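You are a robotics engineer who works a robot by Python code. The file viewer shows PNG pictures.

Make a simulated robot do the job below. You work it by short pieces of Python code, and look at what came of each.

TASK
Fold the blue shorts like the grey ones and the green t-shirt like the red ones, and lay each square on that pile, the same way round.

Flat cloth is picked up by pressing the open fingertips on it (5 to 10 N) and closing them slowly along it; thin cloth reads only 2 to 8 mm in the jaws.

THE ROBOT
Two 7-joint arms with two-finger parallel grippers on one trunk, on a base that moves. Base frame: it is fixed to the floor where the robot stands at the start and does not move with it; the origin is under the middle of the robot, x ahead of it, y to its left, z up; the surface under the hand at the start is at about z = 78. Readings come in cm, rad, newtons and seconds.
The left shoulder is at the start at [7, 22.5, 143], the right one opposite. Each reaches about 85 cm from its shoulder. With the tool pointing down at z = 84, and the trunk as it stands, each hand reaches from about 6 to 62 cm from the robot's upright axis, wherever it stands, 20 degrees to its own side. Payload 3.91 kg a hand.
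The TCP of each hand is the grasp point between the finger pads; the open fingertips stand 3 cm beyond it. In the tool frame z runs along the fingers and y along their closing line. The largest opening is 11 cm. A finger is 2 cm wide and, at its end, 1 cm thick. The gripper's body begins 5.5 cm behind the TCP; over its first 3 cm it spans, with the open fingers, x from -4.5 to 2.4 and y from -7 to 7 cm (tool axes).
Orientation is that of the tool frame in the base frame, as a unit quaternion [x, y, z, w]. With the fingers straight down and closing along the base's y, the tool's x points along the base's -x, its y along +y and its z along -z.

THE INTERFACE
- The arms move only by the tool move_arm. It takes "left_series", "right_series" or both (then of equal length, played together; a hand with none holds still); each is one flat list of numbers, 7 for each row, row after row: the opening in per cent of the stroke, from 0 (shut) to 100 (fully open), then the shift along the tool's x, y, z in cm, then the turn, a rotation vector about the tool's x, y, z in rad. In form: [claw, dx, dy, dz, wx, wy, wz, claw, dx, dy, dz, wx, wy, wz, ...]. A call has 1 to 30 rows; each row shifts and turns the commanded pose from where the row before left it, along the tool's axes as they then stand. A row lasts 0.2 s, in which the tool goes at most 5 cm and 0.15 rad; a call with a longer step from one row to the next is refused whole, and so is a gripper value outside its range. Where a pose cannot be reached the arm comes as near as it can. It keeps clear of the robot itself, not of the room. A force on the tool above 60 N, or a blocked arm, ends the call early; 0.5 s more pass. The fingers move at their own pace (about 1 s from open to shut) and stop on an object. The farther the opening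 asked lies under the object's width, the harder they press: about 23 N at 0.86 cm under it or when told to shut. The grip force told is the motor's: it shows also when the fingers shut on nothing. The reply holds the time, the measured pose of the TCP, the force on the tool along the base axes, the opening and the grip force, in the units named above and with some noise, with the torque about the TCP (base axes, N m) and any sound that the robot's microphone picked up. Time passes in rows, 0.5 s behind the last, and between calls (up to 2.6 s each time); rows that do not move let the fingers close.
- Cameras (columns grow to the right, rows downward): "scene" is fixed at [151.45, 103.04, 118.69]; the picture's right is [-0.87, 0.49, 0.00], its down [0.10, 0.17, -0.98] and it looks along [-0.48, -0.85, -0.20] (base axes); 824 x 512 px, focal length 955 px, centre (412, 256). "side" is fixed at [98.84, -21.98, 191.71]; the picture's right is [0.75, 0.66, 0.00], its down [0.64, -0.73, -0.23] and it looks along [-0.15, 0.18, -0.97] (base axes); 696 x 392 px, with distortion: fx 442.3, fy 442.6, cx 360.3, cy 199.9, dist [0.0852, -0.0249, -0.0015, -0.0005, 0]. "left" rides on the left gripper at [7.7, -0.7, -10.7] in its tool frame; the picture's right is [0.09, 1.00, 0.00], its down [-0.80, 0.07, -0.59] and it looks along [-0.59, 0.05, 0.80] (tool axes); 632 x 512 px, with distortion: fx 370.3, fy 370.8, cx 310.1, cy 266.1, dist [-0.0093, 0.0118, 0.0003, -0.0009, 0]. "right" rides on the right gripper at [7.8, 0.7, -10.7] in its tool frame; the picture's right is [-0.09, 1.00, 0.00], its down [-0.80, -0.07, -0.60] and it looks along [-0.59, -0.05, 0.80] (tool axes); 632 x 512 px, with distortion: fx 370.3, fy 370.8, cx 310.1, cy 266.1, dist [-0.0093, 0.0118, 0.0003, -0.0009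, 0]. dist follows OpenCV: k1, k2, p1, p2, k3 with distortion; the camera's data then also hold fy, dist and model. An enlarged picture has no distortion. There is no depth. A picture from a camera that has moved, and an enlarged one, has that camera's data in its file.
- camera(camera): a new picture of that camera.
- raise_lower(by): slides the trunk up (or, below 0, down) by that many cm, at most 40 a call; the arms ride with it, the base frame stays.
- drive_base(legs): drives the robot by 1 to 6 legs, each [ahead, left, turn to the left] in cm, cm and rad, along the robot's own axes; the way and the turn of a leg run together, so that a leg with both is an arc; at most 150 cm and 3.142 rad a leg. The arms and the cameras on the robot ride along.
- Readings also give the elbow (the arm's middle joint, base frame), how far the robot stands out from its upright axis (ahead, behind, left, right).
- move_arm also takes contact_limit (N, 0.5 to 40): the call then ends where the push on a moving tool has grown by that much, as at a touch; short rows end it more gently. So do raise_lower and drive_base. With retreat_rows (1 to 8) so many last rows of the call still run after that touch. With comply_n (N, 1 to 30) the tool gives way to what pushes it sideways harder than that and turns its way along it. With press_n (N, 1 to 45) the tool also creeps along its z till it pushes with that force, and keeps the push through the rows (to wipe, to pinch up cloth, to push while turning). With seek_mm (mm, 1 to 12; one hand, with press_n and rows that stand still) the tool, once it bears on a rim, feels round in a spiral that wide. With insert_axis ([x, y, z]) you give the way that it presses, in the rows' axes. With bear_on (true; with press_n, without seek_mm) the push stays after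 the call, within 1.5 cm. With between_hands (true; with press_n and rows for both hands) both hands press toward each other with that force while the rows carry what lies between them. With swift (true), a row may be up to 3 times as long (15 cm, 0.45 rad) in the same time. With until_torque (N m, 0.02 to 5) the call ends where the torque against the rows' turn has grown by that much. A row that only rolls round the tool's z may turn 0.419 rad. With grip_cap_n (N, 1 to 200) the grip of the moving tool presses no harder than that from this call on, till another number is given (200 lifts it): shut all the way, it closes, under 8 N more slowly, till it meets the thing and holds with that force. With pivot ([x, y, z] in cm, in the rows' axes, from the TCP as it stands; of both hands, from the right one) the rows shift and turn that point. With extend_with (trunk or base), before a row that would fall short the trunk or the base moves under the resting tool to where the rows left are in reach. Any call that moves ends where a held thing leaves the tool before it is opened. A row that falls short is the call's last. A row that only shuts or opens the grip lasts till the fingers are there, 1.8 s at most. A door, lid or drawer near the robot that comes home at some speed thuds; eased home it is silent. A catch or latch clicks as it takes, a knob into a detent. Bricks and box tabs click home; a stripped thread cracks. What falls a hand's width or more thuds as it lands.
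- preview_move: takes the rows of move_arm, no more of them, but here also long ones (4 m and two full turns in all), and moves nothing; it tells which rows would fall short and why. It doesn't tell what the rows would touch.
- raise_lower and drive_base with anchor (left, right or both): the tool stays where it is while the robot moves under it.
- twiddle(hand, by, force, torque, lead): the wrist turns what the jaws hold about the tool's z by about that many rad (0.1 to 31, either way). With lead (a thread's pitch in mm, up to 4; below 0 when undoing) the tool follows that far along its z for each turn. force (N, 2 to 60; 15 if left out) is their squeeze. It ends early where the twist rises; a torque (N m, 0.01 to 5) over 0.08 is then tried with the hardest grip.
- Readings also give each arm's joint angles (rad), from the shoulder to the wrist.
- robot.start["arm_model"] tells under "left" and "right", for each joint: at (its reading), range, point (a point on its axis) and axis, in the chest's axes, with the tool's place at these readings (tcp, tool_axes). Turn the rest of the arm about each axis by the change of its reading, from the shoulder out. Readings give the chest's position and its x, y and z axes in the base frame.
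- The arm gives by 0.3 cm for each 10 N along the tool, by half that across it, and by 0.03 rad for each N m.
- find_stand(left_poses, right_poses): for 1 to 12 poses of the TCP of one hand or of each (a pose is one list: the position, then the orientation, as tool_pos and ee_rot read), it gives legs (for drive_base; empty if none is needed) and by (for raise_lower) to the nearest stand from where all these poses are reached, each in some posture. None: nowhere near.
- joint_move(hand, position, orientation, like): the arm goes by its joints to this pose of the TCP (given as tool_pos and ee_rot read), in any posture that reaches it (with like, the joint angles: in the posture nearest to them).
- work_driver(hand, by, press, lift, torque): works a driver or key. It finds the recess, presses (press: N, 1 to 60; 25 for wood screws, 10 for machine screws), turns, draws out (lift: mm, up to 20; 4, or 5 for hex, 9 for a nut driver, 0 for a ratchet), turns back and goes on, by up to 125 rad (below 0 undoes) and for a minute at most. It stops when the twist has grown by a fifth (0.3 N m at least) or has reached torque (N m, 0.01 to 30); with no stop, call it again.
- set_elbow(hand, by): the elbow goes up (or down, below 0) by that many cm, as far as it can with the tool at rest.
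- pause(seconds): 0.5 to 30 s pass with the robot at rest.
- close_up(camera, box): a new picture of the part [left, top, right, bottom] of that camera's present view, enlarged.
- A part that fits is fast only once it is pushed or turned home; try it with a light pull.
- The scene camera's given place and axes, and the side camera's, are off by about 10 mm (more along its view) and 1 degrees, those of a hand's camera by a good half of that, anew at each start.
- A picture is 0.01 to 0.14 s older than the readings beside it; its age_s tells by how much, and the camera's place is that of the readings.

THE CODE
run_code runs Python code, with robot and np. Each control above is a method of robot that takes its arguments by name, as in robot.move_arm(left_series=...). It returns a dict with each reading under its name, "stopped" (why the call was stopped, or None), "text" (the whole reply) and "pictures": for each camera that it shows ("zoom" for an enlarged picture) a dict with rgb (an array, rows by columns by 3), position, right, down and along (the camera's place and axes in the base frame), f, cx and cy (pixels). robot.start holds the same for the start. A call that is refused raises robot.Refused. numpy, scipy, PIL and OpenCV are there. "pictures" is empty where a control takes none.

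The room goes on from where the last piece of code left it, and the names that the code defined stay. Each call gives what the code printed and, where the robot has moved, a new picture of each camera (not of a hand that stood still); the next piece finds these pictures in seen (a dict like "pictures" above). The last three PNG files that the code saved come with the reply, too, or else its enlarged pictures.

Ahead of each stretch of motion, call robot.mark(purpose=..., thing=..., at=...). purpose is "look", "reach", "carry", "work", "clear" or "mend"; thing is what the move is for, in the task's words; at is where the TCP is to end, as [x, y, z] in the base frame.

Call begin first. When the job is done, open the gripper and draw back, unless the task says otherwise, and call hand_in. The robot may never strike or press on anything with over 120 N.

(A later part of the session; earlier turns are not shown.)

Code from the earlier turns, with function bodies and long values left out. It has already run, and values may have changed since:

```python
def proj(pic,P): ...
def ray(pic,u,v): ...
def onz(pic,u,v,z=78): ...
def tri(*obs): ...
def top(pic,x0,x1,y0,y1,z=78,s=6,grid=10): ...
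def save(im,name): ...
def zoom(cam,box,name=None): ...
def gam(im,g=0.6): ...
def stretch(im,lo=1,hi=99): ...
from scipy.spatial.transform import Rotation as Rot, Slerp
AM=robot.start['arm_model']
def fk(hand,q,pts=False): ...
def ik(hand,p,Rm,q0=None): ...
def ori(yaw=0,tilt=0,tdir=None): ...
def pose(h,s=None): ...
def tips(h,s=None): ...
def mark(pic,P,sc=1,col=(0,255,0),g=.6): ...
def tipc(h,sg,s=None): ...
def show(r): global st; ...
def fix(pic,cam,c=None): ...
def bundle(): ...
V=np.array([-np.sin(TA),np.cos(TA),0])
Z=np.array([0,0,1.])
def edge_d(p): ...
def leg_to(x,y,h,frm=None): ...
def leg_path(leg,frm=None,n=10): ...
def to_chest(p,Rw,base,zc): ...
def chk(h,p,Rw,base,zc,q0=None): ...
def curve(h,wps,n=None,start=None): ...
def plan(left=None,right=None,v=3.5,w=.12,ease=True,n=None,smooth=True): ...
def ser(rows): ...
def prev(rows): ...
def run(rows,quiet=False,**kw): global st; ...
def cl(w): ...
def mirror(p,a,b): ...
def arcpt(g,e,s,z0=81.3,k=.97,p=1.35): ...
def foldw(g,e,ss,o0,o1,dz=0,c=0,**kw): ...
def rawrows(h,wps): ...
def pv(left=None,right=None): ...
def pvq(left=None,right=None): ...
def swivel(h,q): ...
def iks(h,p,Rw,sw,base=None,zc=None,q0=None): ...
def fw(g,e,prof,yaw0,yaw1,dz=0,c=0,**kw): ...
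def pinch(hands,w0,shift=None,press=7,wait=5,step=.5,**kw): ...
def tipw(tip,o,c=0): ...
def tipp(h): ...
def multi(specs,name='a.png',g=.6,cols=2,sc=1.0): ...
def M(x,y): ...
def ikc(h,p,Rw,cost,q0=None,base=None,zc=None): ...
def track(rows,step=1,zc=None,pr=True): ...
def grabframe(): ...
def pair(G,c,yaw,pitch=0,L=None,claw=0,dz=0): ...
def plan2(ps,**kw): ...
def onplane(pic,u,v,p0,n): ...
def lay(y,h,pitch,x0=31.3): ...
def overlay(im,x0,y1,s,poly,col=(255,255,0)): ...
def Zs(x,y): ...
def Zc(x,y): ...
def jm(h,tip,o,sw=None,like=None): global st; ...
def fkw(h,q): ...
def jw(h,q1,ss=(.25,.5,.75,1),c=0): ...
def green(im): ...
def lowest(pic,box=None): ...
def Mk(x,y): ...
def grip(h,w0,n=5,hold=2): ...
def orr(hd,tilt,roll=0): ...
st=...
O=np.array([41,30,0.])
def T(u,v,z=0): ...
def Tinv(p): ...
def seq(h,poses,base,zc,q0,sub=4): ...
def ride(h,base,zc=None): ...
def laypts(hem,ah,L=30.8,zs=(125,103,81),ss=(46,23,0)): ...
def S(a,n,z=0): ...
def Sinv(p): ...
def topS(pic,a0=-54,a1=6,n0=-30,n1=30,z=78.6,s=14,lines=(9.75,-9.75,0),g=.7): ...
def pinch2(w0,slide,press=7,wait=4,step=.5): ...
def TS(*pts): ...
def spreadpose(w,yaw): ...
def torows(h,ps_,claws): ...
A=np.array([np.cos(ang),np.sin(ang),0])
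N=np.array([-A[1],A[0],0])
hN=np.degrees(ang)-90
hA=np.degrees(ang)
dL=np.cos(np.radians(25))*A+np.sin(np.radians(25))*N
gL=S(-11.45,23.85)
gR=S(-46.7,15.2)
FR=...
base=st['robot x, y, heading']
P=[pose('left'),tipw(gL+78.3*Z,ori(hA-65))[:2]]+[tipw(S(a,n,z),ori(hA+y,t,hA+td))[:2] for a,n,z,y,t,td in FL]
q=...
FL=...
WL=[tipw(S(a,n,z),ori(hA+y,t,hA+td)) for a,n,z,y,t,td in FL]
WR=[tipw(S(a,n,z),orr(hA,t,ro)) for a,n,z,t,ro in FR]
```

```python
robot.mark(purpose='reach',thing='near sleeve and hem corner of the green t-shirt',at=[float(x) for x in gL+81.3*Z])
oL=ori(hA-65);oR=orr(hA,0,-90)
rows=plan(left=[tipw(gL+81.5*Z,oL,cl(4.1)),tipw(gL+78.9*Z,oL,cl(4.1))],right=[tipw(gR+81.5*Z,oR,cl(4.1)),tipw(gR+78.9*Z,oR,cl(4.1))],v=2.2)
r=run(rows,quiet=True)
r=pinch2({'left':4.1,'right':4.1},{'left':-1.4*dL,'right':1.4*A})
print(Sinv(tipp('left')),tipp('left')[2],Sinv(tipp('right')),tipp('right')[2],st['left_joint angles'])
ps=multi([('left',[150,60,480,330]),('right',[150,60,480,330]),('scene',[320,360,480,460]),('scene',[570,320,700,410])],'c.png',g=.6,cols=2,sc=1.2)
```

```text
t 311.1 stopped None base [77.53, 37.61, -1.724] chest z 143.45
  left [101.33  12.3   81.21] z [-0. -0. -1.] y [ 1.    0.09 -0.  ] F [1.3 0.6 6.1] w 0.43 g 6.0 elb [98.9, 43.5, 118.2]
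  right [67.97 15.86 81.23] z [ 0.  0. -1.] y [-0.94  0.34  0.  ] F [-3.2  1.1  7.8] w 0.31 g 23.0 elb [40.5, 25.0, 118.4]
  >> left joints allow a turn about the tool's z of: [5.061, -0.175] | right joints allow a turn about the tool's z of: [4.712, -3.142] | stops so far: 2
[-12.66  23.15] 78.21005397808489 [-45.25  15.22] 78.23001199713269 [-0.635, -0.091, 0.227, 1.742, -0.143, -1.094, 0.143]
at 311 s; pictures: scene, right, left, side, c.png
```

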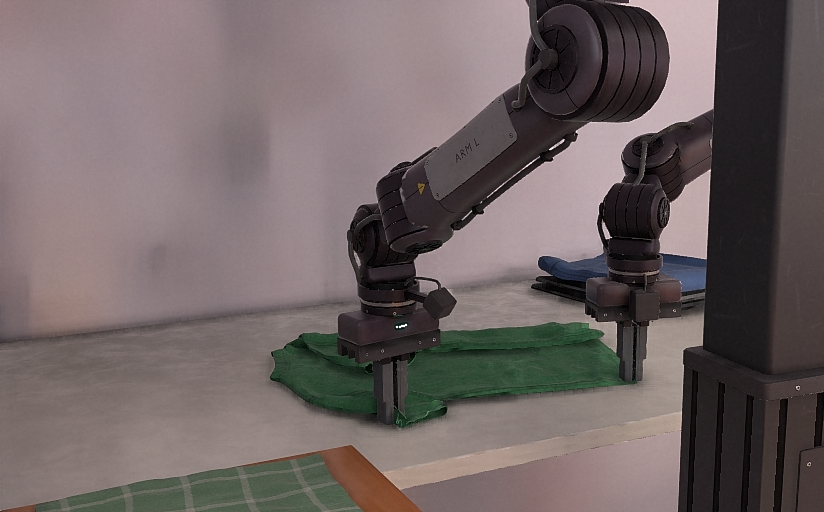

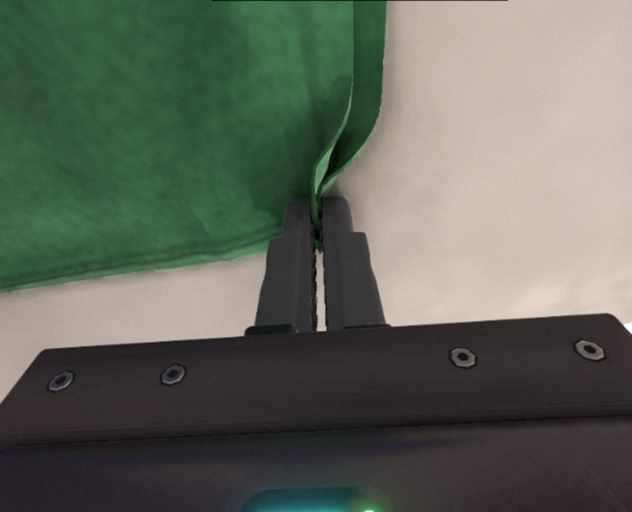

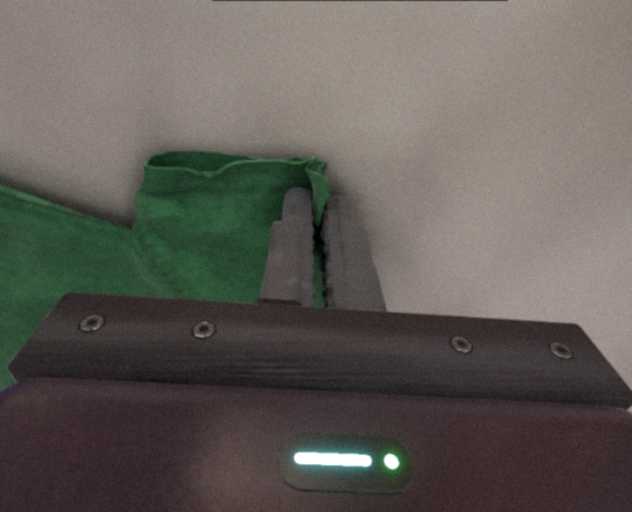

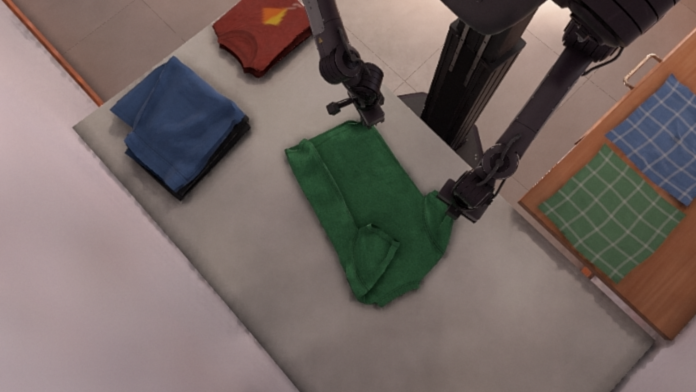

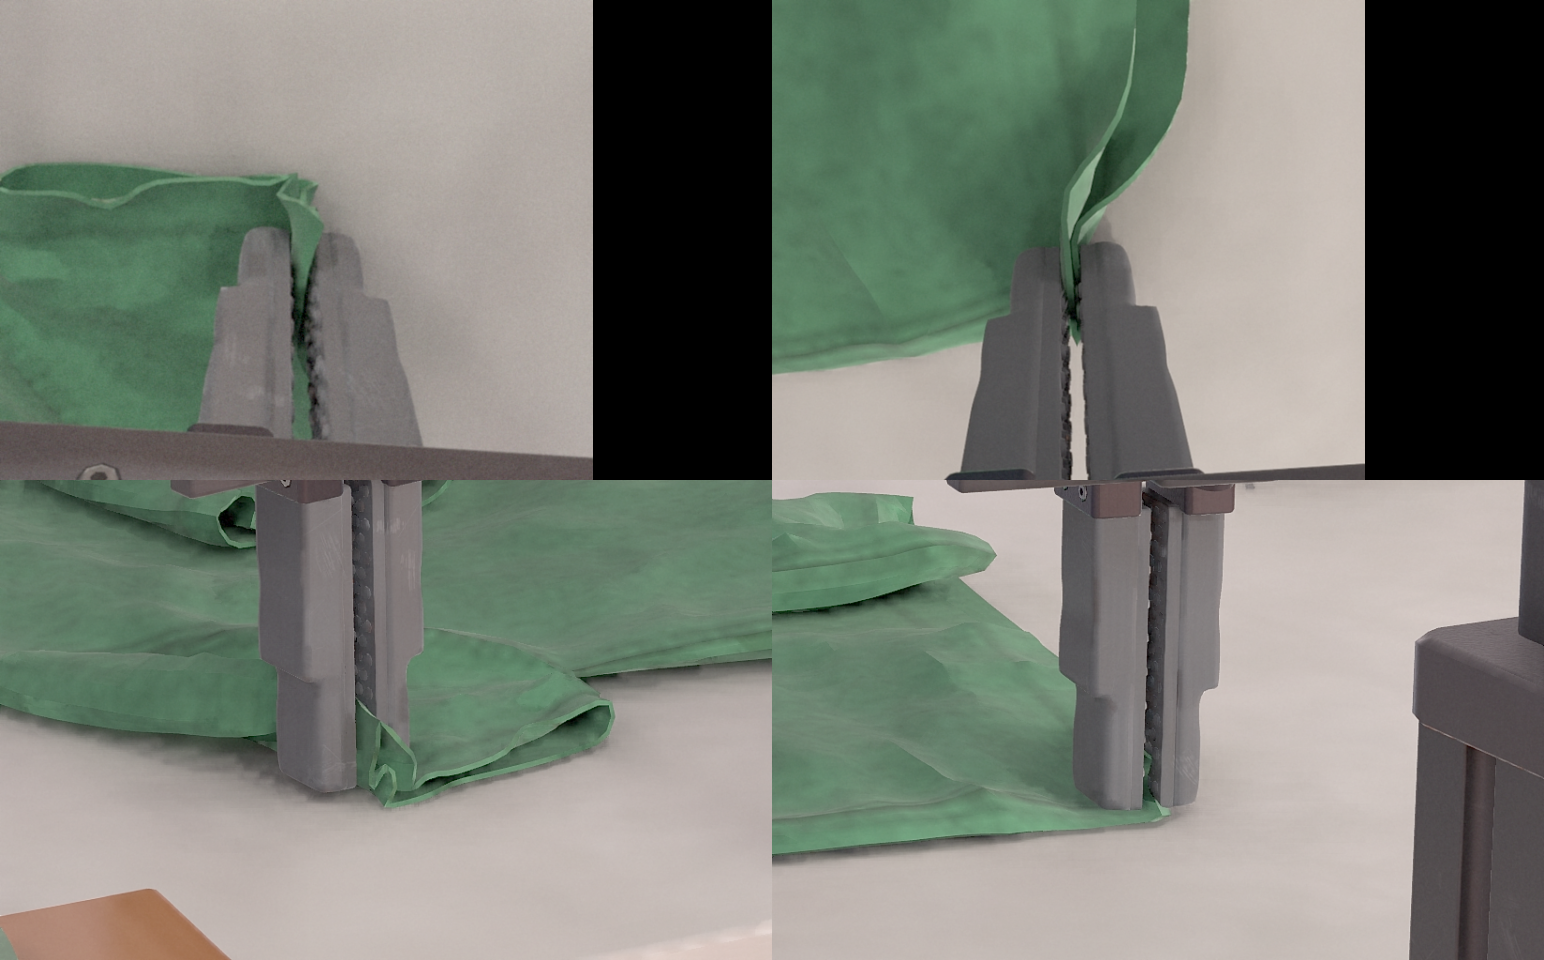

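```python
rows=plan(left=WL,right=WR,v=2.5,w=.14);pr=prev(rows);res=track(rows,2)
robot.mark(purpose='work',thing='near side of the green t-shirt',at=[float(x) for x in WL[-1][0]])
if 'every row' in pr['text']: r=run(rows)
print(st['left_joint angles'],Sinv(tipp('left')),tipp('left')[2],Sinv(tipp('right')),tipp('right')[2])
ps=multi([('left',None),('right',None),('scene',[230,270,690,460]),('side',[250,90,490,320])],'c.png',g=.6,cols=2,sc=1.2)
save(topS(ps[3],-54,4,-15,20,s=22,z=79,lines=(-9.75,0,9.75)),'a.png')
```

```text
rows 25 | every row is in reach
left q4 [1.77 1.88 1.95 1.97 1.98 1.96 1.92 1.85 1.73 1.59 1.41 1.2  1.03] 
  q5 [-0.18 -0.34 -0.56 -0.86 -1.04 -1.07 -1.03 -0.97 -0.84 -0.72 -0.6  -0.49 -0.41] 
  q6 [-1.11 -1.16 -1.2  -1.22 -1.24 -1.27 -1.32 -1.38 -1.42 -1.47 -1.49 -1.51 -1.51] 
  q7 [0.14 0.15 0.34 0.73 1.09 1.33 1.52 1.69 1.81 1.91 1.99 2.06 2.11] 
  elbF [-9. -9. -7. -6. -4. -2.  0.  3.  5.  9. 12. 15. 17.] elbL [19. 15. 12. 12. 13. 13. 13. 13. 13. 13. 15. 17. 19.] err 0.0 min elbow z 114.9
right q4 [1.59 1.71 1.74 1.76 1.76 1.75 1.73 1.71 1.67 1.63 1.58 1.52 1.47] 
  q5 [-0.73 -0.48 -0.4  -0.36 -0.36 -0.38 -0.42 -0.46 -0.51 -0.56 -0.59 -0.62 -0.64] 
  q6 [-0.87 -0.68 -0.54 -0.43 -0.34 -0.29 -0.27 -0.25 -0.24 -0.23 -0.22 -0.2  -0.19] 
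  q7 [-0.78 -0.83 -0.71 -0.54 -0.33 -0.1   0.14  0.37  0.6   0.83  1.03  1.23  1.37] 
  elbF [18. 16. 14. 13. 12. 11. 11. 10. 10. 10.  9.  9.  9.] elbL [36. 40. 42. 43. 44. 44. 44. 44. 43. 42. 42. 41. 40.] err 0.0 min elbow z 119.0
t 317.3 stopped None base [77.53, 37.61, -1.724] chest z 143.44
  left [ 94.29 -10.17  83.75] z [-0.5   0.12 -0.86] y [-0.51  0.76  0.4 ] F [0.6 2.7 0.6] w 0.4 g 5.1 elb [96.1, 17.1, 115.2]
  right [62.93  8.07 82.64] z [ 0.56 -0.2  -0.8 ] y [ 0.82 -0.01  0.58] F [ 0.6  0.  -1.9] w 0.28 g 23.3 elb [36.9, 35.4, 118.9]
  >> left joints allow a turn about the tool's z of: [6.283, -0.873] | right joints allow a turn about the tool's z of: [2.443, -5.236] | stops so far: 2
[0.304, -0.08, 0.785, 0.929, -0.862, -1.435, 2.534] [-13.19  -0.51] 81.17181772367576 [-45.55   6.18] 80.23977745140873
at 317 s; pictures: scene, right, left, side, c.png, a.png
```

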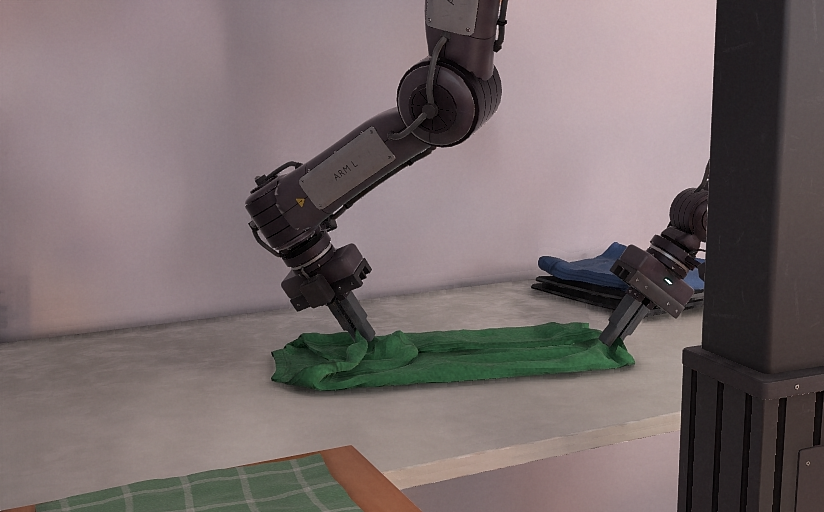

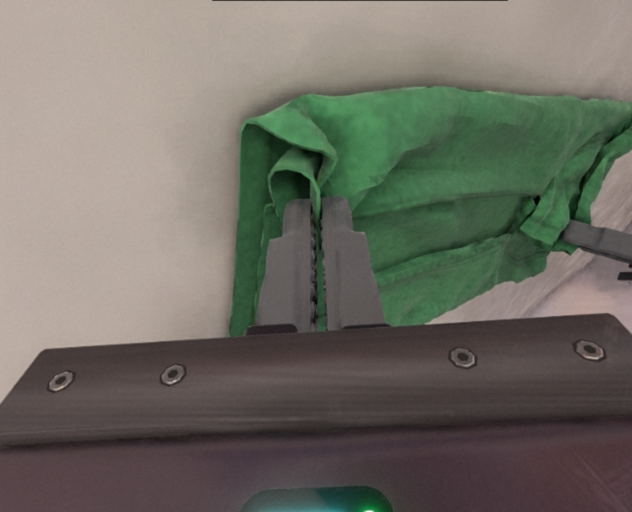

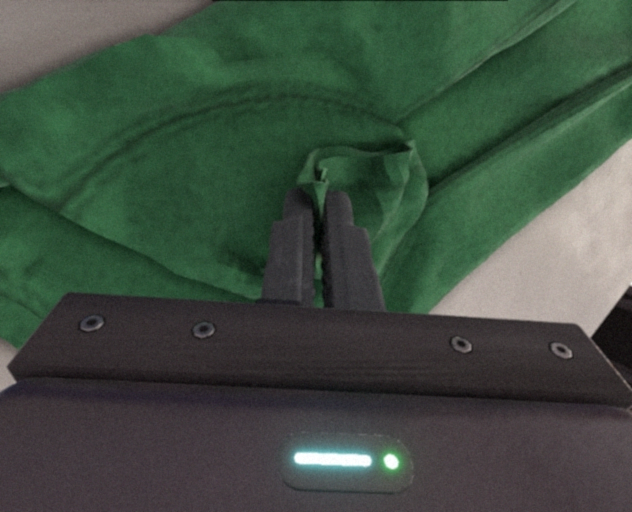

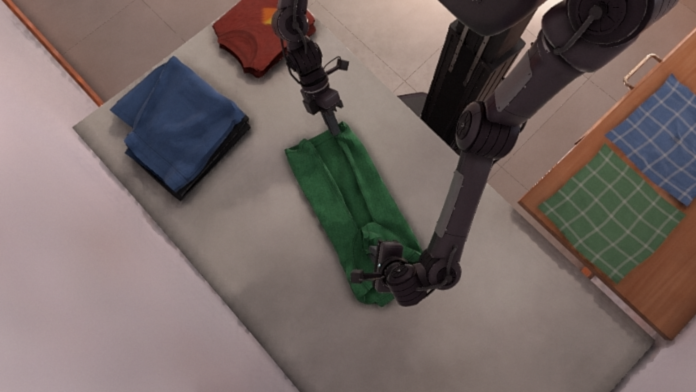

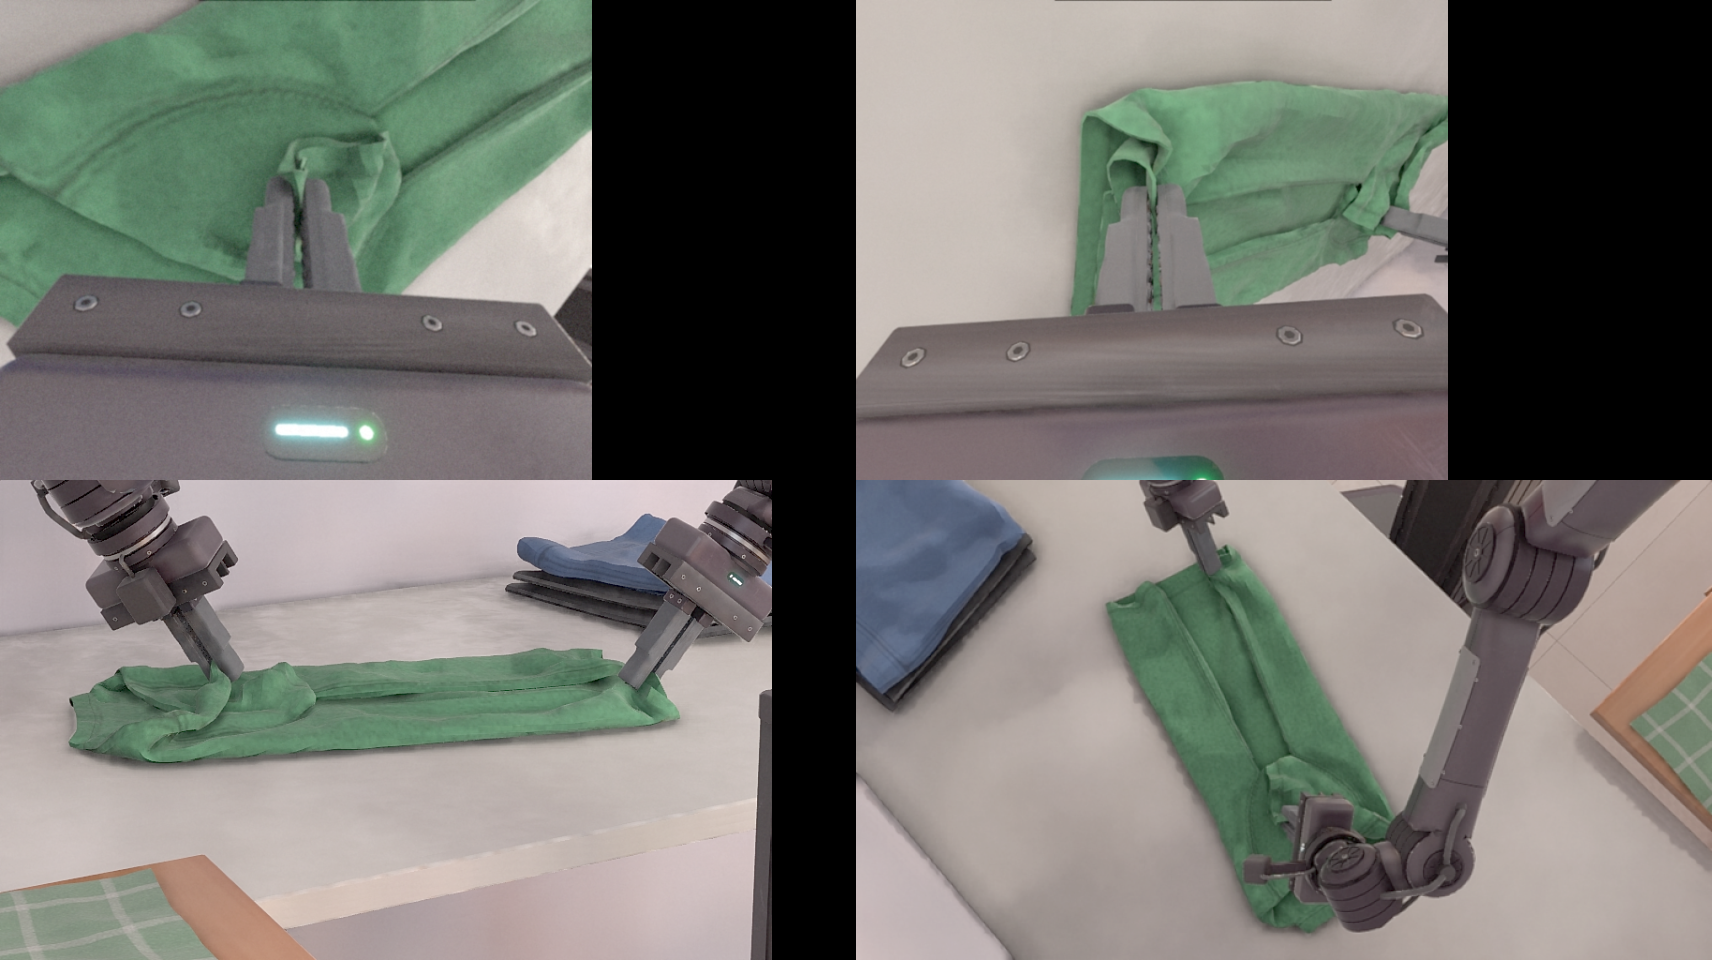

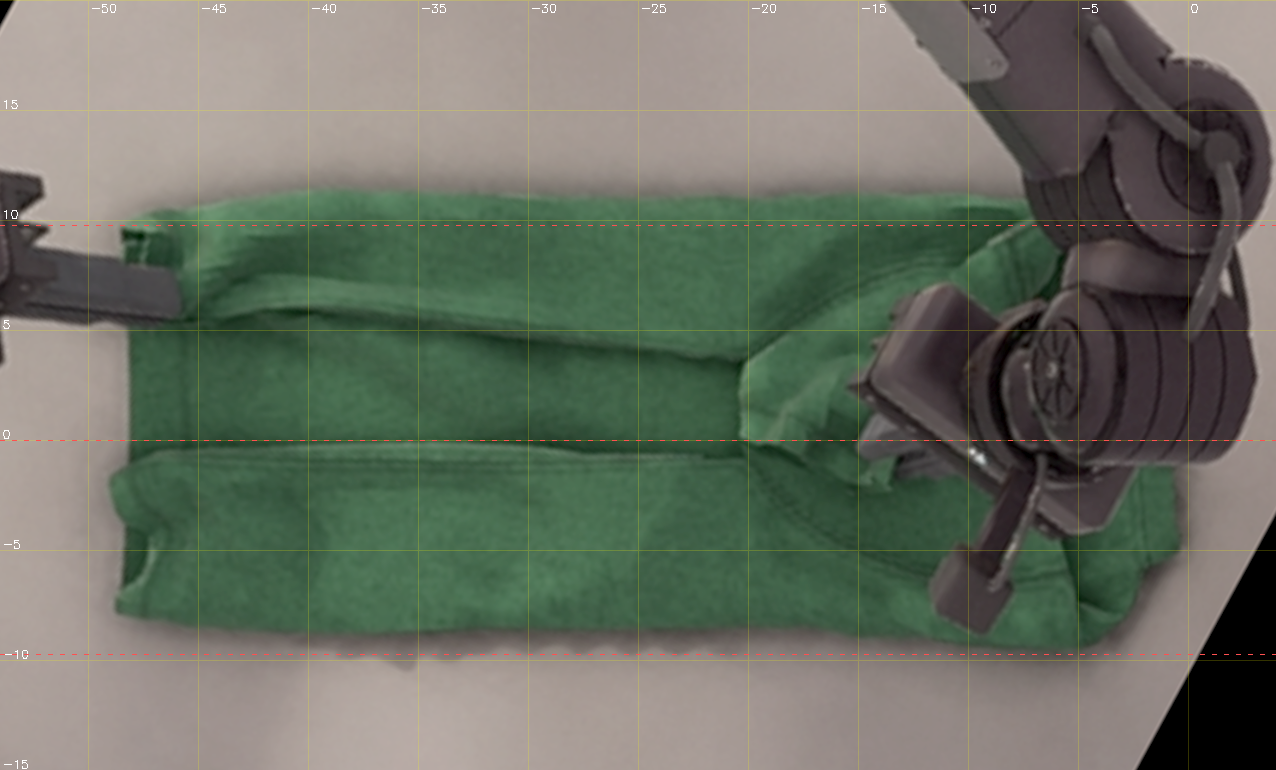

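```python
oL=ori(hA+68,31,hA+186);oR=orr(hA,38,90)
tl=S(-12.8,-2.3,81.0);tr=S(-46.2,4.3,80.2)
rows=plan(left=[tipw(tl,oL)],right=[tipw(tr,oR)],v=.8,w=.1,ease=False)
for h in rows: rows[h]=np.vstack([rows[h],[[cl(2.0),0,0,0,0,0,0]]*3])
pr=prev(rows);r=run(rows,quiet=True)
robot.mark(purpose='clear',thing='green t-shirt',at=[float(x) for x in S(-10,0,92)])
rows=plan(left=[tipw(tl+1.8*A-.8*N+1.0*Z,oL,cl(2.2)),tipw(tl+3*A+4.5*Z,ori(hA+55,24,hA+195),cl(3)),tipw(S(-13,6,90),ori(hA+20,18,hA+235),cl(4))],
          right=[tipw(tr-3*A+.4*Z,oR,cl(2)),tipw(tr-5*A+3.5*Z,orr(hA,30,78),cl(3)),tipw(S(-51,-1,87),orr(hA,20,45),cl(4))],v=2,w=.14)
pr=prev(rows)
if 'every row' in pr['text']: r=run(rows)
ps=multi([('left',None),('right',None),('scene',[230,270,690,460]),('side',[250,90,490,320])],'c.png',g=.6,cols=2,sc=1.2)
save(topS(ps[3],-54,4,-15,20,s=22,z=79,lines=(-9.75,0,9.75)),'a.png')
```

```text
rows 6 | every row is in reach
rows 11 | every row is in reach
t 322.7 stopped None base [77.53, 37.61, -1.724] chest z 143.46
  left [95.91 -3.13 92.88] z [-0.25 -0.18 -0.95] y [-0.03  0.98 -0.17] F [-1.8 -0.3 -1. ] w 4.03 g 0.0 elb [96.2, 32.11, 113.9]
  right [56.06  2.93 89.81] z [ 0.32 -0.12 -0.94] y [0.86 0.44 0.24] F [-0.5  3.7 -2.7] w 4.09 g 0.0 elb [33.1, 30.2, 122.5]
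  >> left joints allow a turn about the tool's z of: [6.283, -0.175] | right joints allow a turn about the tool's z of: [2.793, -4.887] | stops so far: 2
at 323 s; pictures: scene, right, left, side, c.png, a.png
```

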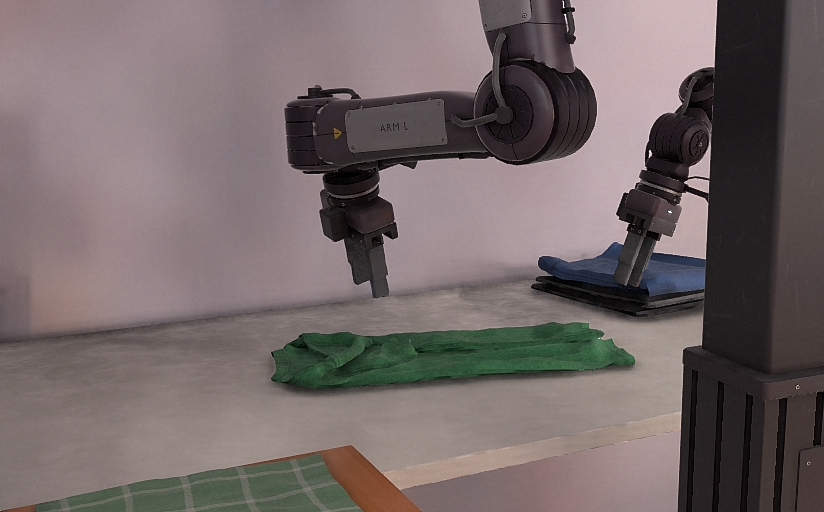

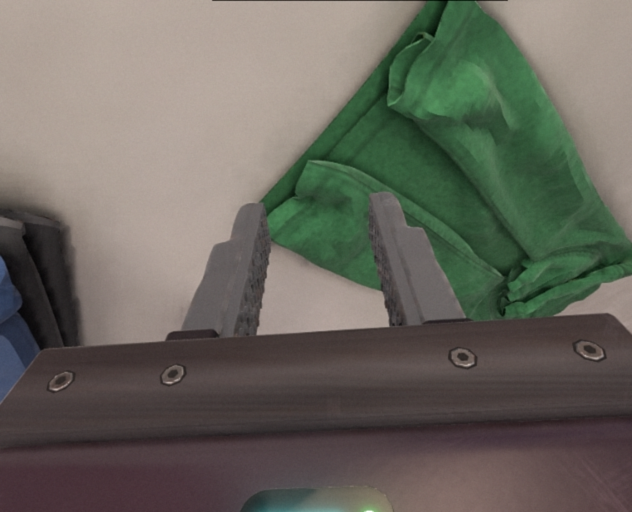

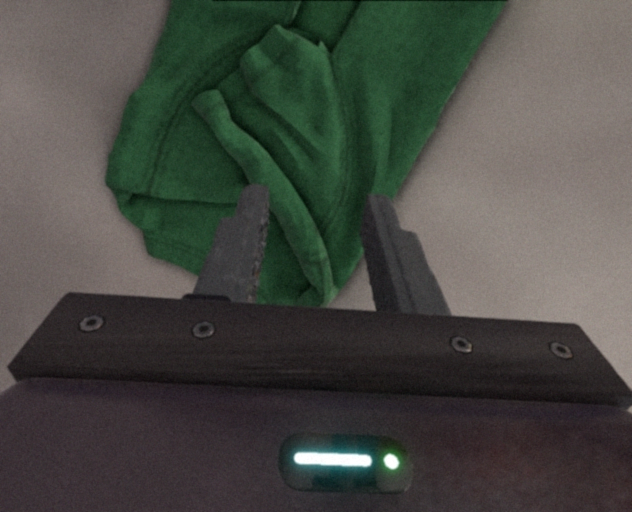

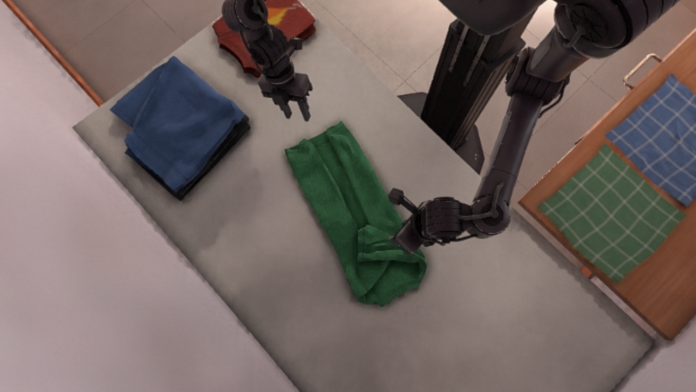

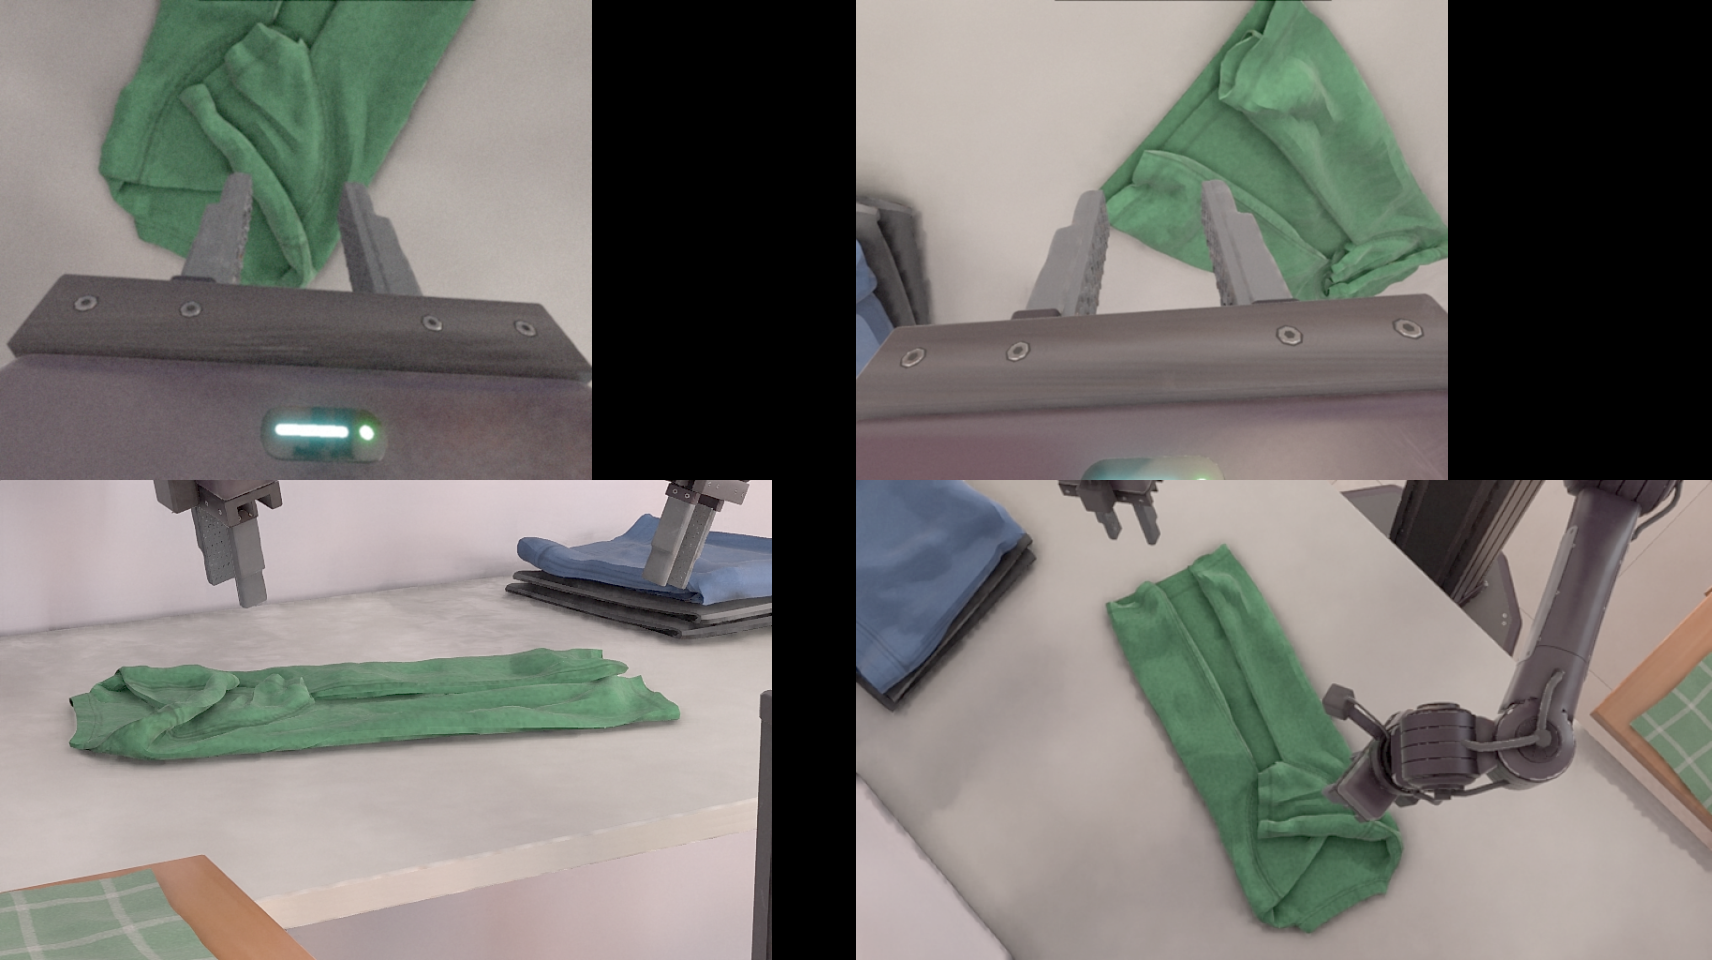

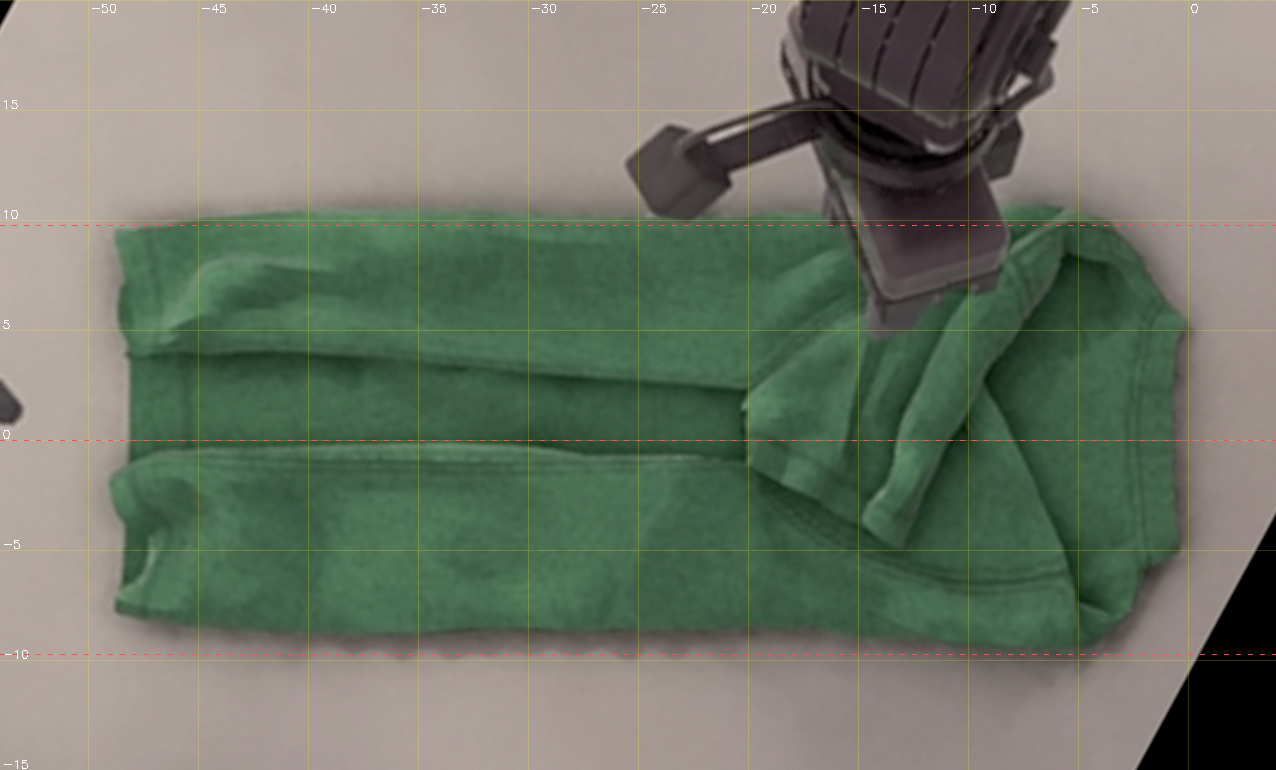

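```python
def lean(o,tN=0,tA=0):
    """fingers swing toward -N by tN and toward +A by tA (deg)"""
    return Rot.from_rotvec(-N*np.radians(tA))*Rot.from_rotvec(-A*np.radians(tN))*o
oL0=ori(hN);oR0=ori(hN+180)
print(lean(oL0,20,0).apply([0,0,1]),-N,lean(oL0,0,20).apply([0,0,1]),A)
XF=[(-45.5,78.3,(22,0),(0,0)),(-42,88,(28,10),(8,12)),(-33,97,(32,15),(14,22)),(-24,100,(34,15),(16,28)),(-13,95,(32,10),(16,28)),(-7,87,(30,5),(16,26)),(-5,81.5,(30,0),(16,24))]
for bx,by,hd,zc in[(77.5,37.6,-80,132),(76,37.5,-72,132),(76,37.5,-72,126),(72,38,-70,128)]:
    base=(bx,by,np.radians(hd));print(base,zc,edge_d(base))
    for h,n,o,k,q0,sw in(('left',7.3,oL0,2,[0,.6,-1,2,.5,-1,-.5],45),('right',-5.6,oR0,3,[.3,.5,-.8,1.6,-.5,-.8,-1.2],40)):
        q=np.array(q0,float);out=[]
        for f in XF:
            p,R,_=tipw(S(f[0],n,f[1]),lean(o,*f[k]));q,e,el=iks(h,p,R,sw,base=base,zc=zc,q0=q);ec=fk(h,q,True)[2][3];out.append(np.r_[q,e,ec[0],abs(ec[1]),el[2]])
        print(h);print(np.array(out))
```

```text
[-0.12 -0.32 -0.94] [-0.34 -0.94 -0.  ] [ 0.32 -0.12 -0.94] [ 0.94 -0.34  0.  ]
(77.5, 37.6, np.float64(-1.3962634015954636)) 132 11.001224367109183
left
[[  0.56   0.    -1.65   1.49  -0.63  -1.21   1.8    0.    22.66  20.61 106.61]
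 [  0.63  -0.08  -1.98   1.67   1.35  -1.68   0.1    0.    23.75  18.38 107.6 ]
 [  0.67   0.33  -1.62   2.16   0.22  -1.76   0.83   0.    24.65  30.29 109.17]
 [  0.53   0.61  -1.38   2.35   0.31  -1.64   0.54   0.    20.14  38.11 110.08]
 [  0.2    0.66  -0.57   2.21  -1.21  -1.15   1.49   0.    13.35  40.15 108.57]
 [ -0.03   0.67  -0.38   1.98  -0.79  -0.91   0.93   0.     7.87  40.56 107.98]
 [ -0.06   0.61  -0.34   1.79  -0.73  -0.74   0.77   0.     7.17  39.28 107.05]]
right
[[  0.2    0.66  -0.51   1.63  -1.45  -0.89  -0.71   0.1   13.39  40.12 108.65]
 [  0.15   0.8   -0.42   2.01  -1.45  -0.8   -0.52   0.1   11.85  43.39 111.09]
 [  0.57   0.81  -0.74   2.14  -1.45  -0.75  -0.15   0.1   19.72  43.3  114.72]
 [  0.72   0.58  -0.82   2.    -1.45  -0.85  -0.09   0.1   24.89  37.62 113.51]
 [  0.62   0.22  -0.78   1.6   -1.09  -1.1   -0.6    0.    25.01  27.54 108.73]
 [  0.64   0.07  -0.95   1.25  -0.61  -1.01  -0.98   0.    25.73  23.01 108.76]
 [  0.66  -0.05  -1.01   0.97  -0.42  -0.9   -1.13   0.    26.02  19.41 109.19]]
(76, 37.5, np.float64(-1.2566370614359172)) 132 10.760505700671102
left
[[  0.56  -0.04  -1.69   1.47  -0.62  -1.18   1.7    0.    22.52  19.37 106.65]
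 [  0.48  -0.11  -1.44   1.63  -1.45  -1.58   2.22   0.1   20.61  17.16 105.91]
 [  0.68   0.27  -1.67   2.13   0.35  -1.71   0.64   0.    25.12  28.6  109.03]
 [  0.59   0.5   -1.49   2.28   0.64  -1.61   0.17   0.    22.05  35.2  109.47]
 [  0.34   0.59  -0.69   2.12  -1.2   -1.11   1.41   0.    16.78  38.1  108.34]
 [  0.17   0.61  -0.55   1.88  -0.85  -0.89   0.93   0.    12.68  38.96 107.55]
 [  0.14   0.57  -0.51   1.67  -0.78  -0.72   0.77   0.    12.12  37.91 106.75]]
right
[[ -0.01   0.69  -0.29   1.72  -1.45  -0.92  -0.68   0.1    8.43  41.01 108.46]
 [ -0.1    0.8   -0.16   2.11  -1.45  -0.83  -0.5    0.1    6.53  43.85 110.92]
 [  0.41   0.92  -0.58   2.24  -1.45  -0.76  -0.07   0.1   15.83  45.67 115.26]
 [  0.68   0.72  -0.79   2.1   -1.45  -0.84   0.04   0.1   22.64  41.22 114.78]
 [  0.55   0.31  -0.69   1.69  -1.14  -1.13  -0.5    0.    23.23  30.45 108.22]
 [  0.59   0.19  -0.87   1.35  -0.61  -1.05  -0.92   0.    24.35  26.56 108.04]
 [  0.61   0.08  -0.95   1.1   -0.43  -0.95  -1.07   0.    25.04  23.37 108.22]]
(76, 37.5, np.float64(-1.2566370614359172)) 126 10.760505700671102
left
[[  0.59  -0.09  -1.56   1.57  -1.1   -1.26   2.08   0.    23.38  17.72 101.47]
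 [  0.69  -0.05  -1.88   1.87   0.91  -1.76   0.35   0.    25.31  19.15 102.65]
 [  0.72   0.21  -1.59   2.21   0.42  -1.87   0.52   0.    26.39  26.84 103.7 ]
 [  0.65   0.44  -1.39   2.36   0.63  -1.8    0.13   0.    23.96  33.56 104.  ]
 [  0.3    0.37  -0.98   2.2    1.45  -1.68  -1.07   0.1   16.31  31.93  99.12]
 [  0.27   0.59  -0.47   1.97  -1.22  -0.92   1.24   0.    15.34  38.59 102.1 ]
 [  0.19   0.59  -0.44   1.81  -1.02  -0.78   0.99   0.    13.35  38.55 101.45]]
right
[[  0.32   1.01  -0.72   1.92  -1.45  -0.61  -0.31   0.1   13.56  47.15 110.33]
 [  0.24   1.13  -0.47   2.26  -1.45  -0.57  -0.15   0.1   11.66  49.19 113.22]
 [  0.98   1.08  -1.01   2.34  -1.45  -0.5    0.22   0.1   20.24  48.17 118.32]
 [  1.18   0.83  -1.14   2.18  -1.45  -0.57   0.33   0.1   27.    43.37 118.63]
 [  0.88   0.39  -0.9    1.73  -1.45  -0.93   0.01   0.1   29.46  32.45 109.11]
 [  0.66   0.17  -0.79   1.43  -0.93  -1.14  -0.68   0.    26.06  26.14 103.32]
 [  0.65   0.11  -0.87   1.25  -0.65  -1.07  -0.91   0.    25.97  24.24 103.02]]
(72, 38, np.float64(-1.2217304763960306)) 128 10.881853429698584
left
[[  0.59   0.04  -1.58   1.64  -0.9   -1.21   1.85   0.    23.37  21.85 103.  ]
 [  0.67   0.03  -1.91   1.89   1.11  -1.68   0.14   0.    24.91  21.68 104.1 ]
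 [  0.68   0.34  -1.58   2.24   0.48  -1.75   0.4    0.    24.95  30.61 105.52]
 [  0.59   0.51  -1.39   2.34   0.9   -1.69  -0.18   0.    22.19  35.38 105.67]
 [  0.12   0.14  -0.68   2.13   1.45  -1.59  -1.46   0.2   11.77  25.58  98.54]
 [  0.25   0.59  -0.43   1.87  -1.12  -0.85   1.04   0.    14.81  38.58 103.91]
 [  0.21   0.56  -0.4    1.67  -1.    -0.72   0.84   0.    14.01  37.92 103.24]]
right
[[  0.33   0.9   -0.74   1.84  -1.45  -0.69  -0.29   0.1   14.6   45.12 109.94]
 [  0.33   1.03  -0.61   2.19  -1.45  -0.67  -0.1    0.1   13.64  47.59 113.08]
 [  0.99   0.97  -1.08   2.26  -1.45  -0.6    0.27   0.1   22.58  46.23 118.74]
 [  1.12   0.73  -1.15   2.08  -1.45  -0.67   0.33   0.1   28.35  41.07 118.59]
 [  0.69   0.2   -0.67   1.61  -1.38  -1.17  -0.27   0.    26.73  27.32 106.14]
 [  0.68   0.12  -0.84   1.31  -0.74  -1.11  -0.8    0.    26.64  24.47 105.61]
 [  0.69   0.03  -0.91   1.07  -0.51  -1.02  -0.99   0.    26.86  21.73 105.74]]
at 323 s; pictures: none, as the robot has not moved
```

```python
from scipy.optimize import least_squares
def fkb(h,Q):
    m=AM[h];B=Q.shape[:-1];Q=Q.reshape(-1,7);n=len(Q);R=np.tile(np.eye(3),(n,1,1));t=np.zeros((n,3));P=[]
    for i in range(7):
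        p=np.array(m['point'][i],float);a=np.array(m['axis'][i],float);a/=np.linalg.norm(a);K=np.array([[0,-a[2],a[1]],[a[2],0,-a[0]],[-a[1],a[0],0]])
        P.append(R@p+t);th=(Q[:,i]-m['at'][i])[:,None,None];Ri=np.eye(3)+np.sin(th)*K+(1-np.cos(th))*(K@K)
        t=np.einsum('nij,nj->ni',R,p-Ri@p)+t;R=R@Ri
    T_=R@np.array(m['tcp'],float)+t;Am=R@np.array(m['tool_axes'],float).T
    return T_.reshape(B+(3,)),Am.reshape(B+(3,3)),np.stack(P,1).reshape(B+(7,3))
def world(h,Q,b):
    T_,Am,P=fkb(h,Q);c,s=np.cos(b[...,2]),np.sin(b[...,2]);z0=0*c
    Rb=np.stack([np.stack([c,-s,z0],-1),np.stack([s,c,z0],-1),np.stack([z0,z0,z0+1],-1)],-2);o=np.stack([b[...,0],b[...,1],b[...,3]],-1)
    return np.einsum('...ij,...j->...i',Rb,T_)+o,Rb@Am,np.einsum('...ij,...kj->...ki',Rb,P)+o[...,None,:],P
def spheres(Tw,Aw,Pw):
    x,y,z=Aw[...,0],Aw[...,1],Aw[...,2];e=Pw[...,3,:];w=Pw[...,4,:];pts=[e+(w-e)*s for s in(0,.3,.6,.85,1)]+[Pw[...,5,:],Tw-z*14,Tw-z*8-x+y*4,Tw-z*8-x-y*4,Tw-z*8-x,Tw-z*11+x*8]
    return np.stack(pts,-2),np.array([6,4.5,4.5,4.5,5.5,5.5,4.5,4,4,4,2.8])
relu=lambda x:np.maximum(x,0)
def comfort(Q,P):
    e=P[...,3,:]
    return np.stack([6*relu(abs(Q[...,4])-1.0),8*relu(abs(Q[...,5])-1.3),6*relu(.7-Q[...,3]),6*relu(Q[...,3]-2.35),6*relu(-.2-Q[...,1]),4*relu(abs(Q[...,6])-2.6),4*relu(abs(Q[...,2])-2.0),.5*relu(21-np.hypot(e[...,1],relu(e[...,0]-8)*.7))],-1)
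def solve(res,x0,nfev=80):
    def jac(x):
        X=np.tile(x,(len(x)+1,1));X[1:]+=np.eye(len(x))*1e-5;F=res(X);return ((F[1:]-F[0])/1e-5).T
    r=least_squares(lambda x:res(x[None])[0],x0,jac=jac,max_nfev=nfev,method='trf');return r
XA=np.array([(-45.5,78.3),(-44,83.5),(-39.5,91),(-32,97),(-24,99),(-16,96.5),(-9.5,90.5),(-6,85),(-5,81.5)]);K=len(XA)
tgt={'left':np.array([S(a,7.3,z) for a,z in XA]),'right':np.array([S(a,-5.6,z) for a,z in XA])}
def resx(X):
    n=len(X);b=np.repeat((X[:,:4]*[10,10,1,10])[:,None],K,1);out=[];sp={}
    for i,(h,sg) in enumerate((('left',1),('right',-1))):
        Q=X[:,4+i*7*K:4+(i+1)*7*K].reshape(n,K,7);Tw,Aw,Pw,Pc=world(h,Q,b);x,y,z=Aw[...,0],Aw[...,1],Aw[...,2]
        out+=[5*(Tw+3*z-tgt[h]),3*(y@N),3*relu(.5-sg*(x@N)),40*y[:,:1,2],15*y[:,:1]@N,1.0*(z@N),4*relu(abs(z@N)-.5),np.linspace(.3,2.5,K)*(z@A+.3),comfort(Q,Pc),.9*np.diff(Q,axis=1),2*np.diff(Q,2,axis=1),2*np.diff(z,axis=1)]
        sp[h]=spheres(Tw,Aw,Pw)
    d=np.linalg.norm(sp['left'][0][...,:,None,:]-sp['right'][0][...,None,:,:],axis=-1)-sp['left'][1][:,None]-sp['right'][1][None]
    out+=[.7*relu(3.5-d),relu(b[:,:1,0]-78.5),relu(10-((b[:,:1,:2]-O[:2])@V[:2])),relu(b[:,:1,3]-144),.02*(b[:,:1,0]-77.5),.02*(b[:,:1,3]-143.5),.5*(b[:,:1,2]+1.724)]
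    resx.d=d.min((2,3))[0];return np.concatenate([o.reshape(n,-1) for o in out],1)
x0=np.r_[7.7,3.75,-1.4,14,np.tile([.3,.4,-1.2,1.8,-.3,-1,.8],K),np.tile([.4,.4,-.8,1.5,-.7,-.9,-.9],K)]
rs=solve(resx,x0,200);X=rs.x;resx(X[None]);print(rs.cost,X[:4]*[10,10,57.3,10],resx.d)
for i,h in enumerate(('left','right')):
    Q=X[4+i*7*K:4+(i+1)*7*K].reshape(K,7);Tw,Aw,Pw,Pc=world(h,Q,np.tile(X[:4]*[10,10,1,10],(K,1)));z=Aw[...,2]
    print(h);print(np.c_[Q,np.linalg.norm(Tw+3*z-tgt[h],axis=1),np.degrees(np.arcsin(-z@N)),np.degrees(np.arcsin(z@A)),np.degrees(np.arcsin(Aw[...,1]@N)),Pc[:,3,0],Pc[:,3,1],Pw[:,3,2]])
```

```text
6.123995816968883 [ 71.71  37.01 -55.35 138.49] [7.22 5.99 4.31 3.52 3.42 3.47 3.87 3.78 3.47]
left
[[  0.6   -0.11  -2.01   1.31  -0.26  -0.91   1.42   0.01  26.52  -0.26  -0.32  22.81  17.43 113.64]
 [  0.75   0.01  -1.88   1.51  -0.54  -0.72   1.68   0.    24.   -11.63  -0.5   26.71  20.9  116.11]
 [  0.93   0.15  -1.75   1.71  -0.79  -0.52   1.87   0.    21.97 -18.78  -1.71  30.55  24.95 120.34]
 [  1.11   0.28  -1.65   1.8   -0.94  -0.31   1.95   0.    20.47 -19.97  -2.45  33.    29.01 125.41]
 [  1.24   0.38  -1.63   1.75  -1.    -0.14   1.9    0.    18.69 -18.75  -2.03  33.73  31.76 129.06]
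 [  1.28   0.4   -1.68   1.55  -1.    -0.     1.75   0.    16.58 -17.16  -0.26  33.91  32.4  130.28]
 [  1.25   0.34  -1.77   1.26  -0.92   0.09   1.58   0.    15.66 -15.34   1.54  34.03  30.73 128.97]
 [  1.18   0.25  -1.84   0.98  -0.83   0.18   1.45   0.    15.78 -14.29   1.27  33.87  27.97 126.8 ]
 [  1.12   0.15  -1.89   0.77  -0.79   0.28   1.35   0.    16.01 -15.08  -0.49  33.41  25.24 124.94]]
right
[[ -0.5    0.47   0.06   1.76  -0.86  -1.05  -1.21   0.     3.62   0.     0.02  -4.14 -36.26 114.13]
 [ -0.54   0.46   0.11   1.96  -0.93  -1.15  -1.1    0.     8.27   1.44   0.6   -5.38 -36.03 114.59]
 [ -0.54   0.44   0.13   2.18  -0.99  -1.26  -1.     0.    15.11   7.62  -0.39  -5.38 -35.42 114.26]
 [ -0.39   0.39   0.07   2.26  -1.    -1.3   -0.94   0.    18.56  17.26  -0.43  -2.03 -33.96 112.17]
 [ -0.17   0.33  -0.06   2.15  -0.96  -1.32  -0.92   0.    17.25  23.54  -0.1    3.82 -32.19 110.23]
 [  0.09   0.27  -0.23   1.85  -0.87  -1.33  -0.97   0.    13.9   22.4   -0.41  11.29 -30.07 109.81]
 [  0.36   0.18  -0.41   1.4   -0.7   -1.32  -1.08   0.    11.21  14.11   0.02  18.92 -26.91 111.42]
 [  0.56   0.06  -0.55   0.96  -0.5   -1.24  -1.2    0.    11.15   6.69   0.93  24.21 -23.28 114.09]
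 [  0.67  -0.04  -0.64   0.66  -0.31  -1.16  -1.32   0.    13.65   2.81   0.78  26.64 -20.12 116.13]]
at 323 s; pictures: none, as the robot has not moved
```

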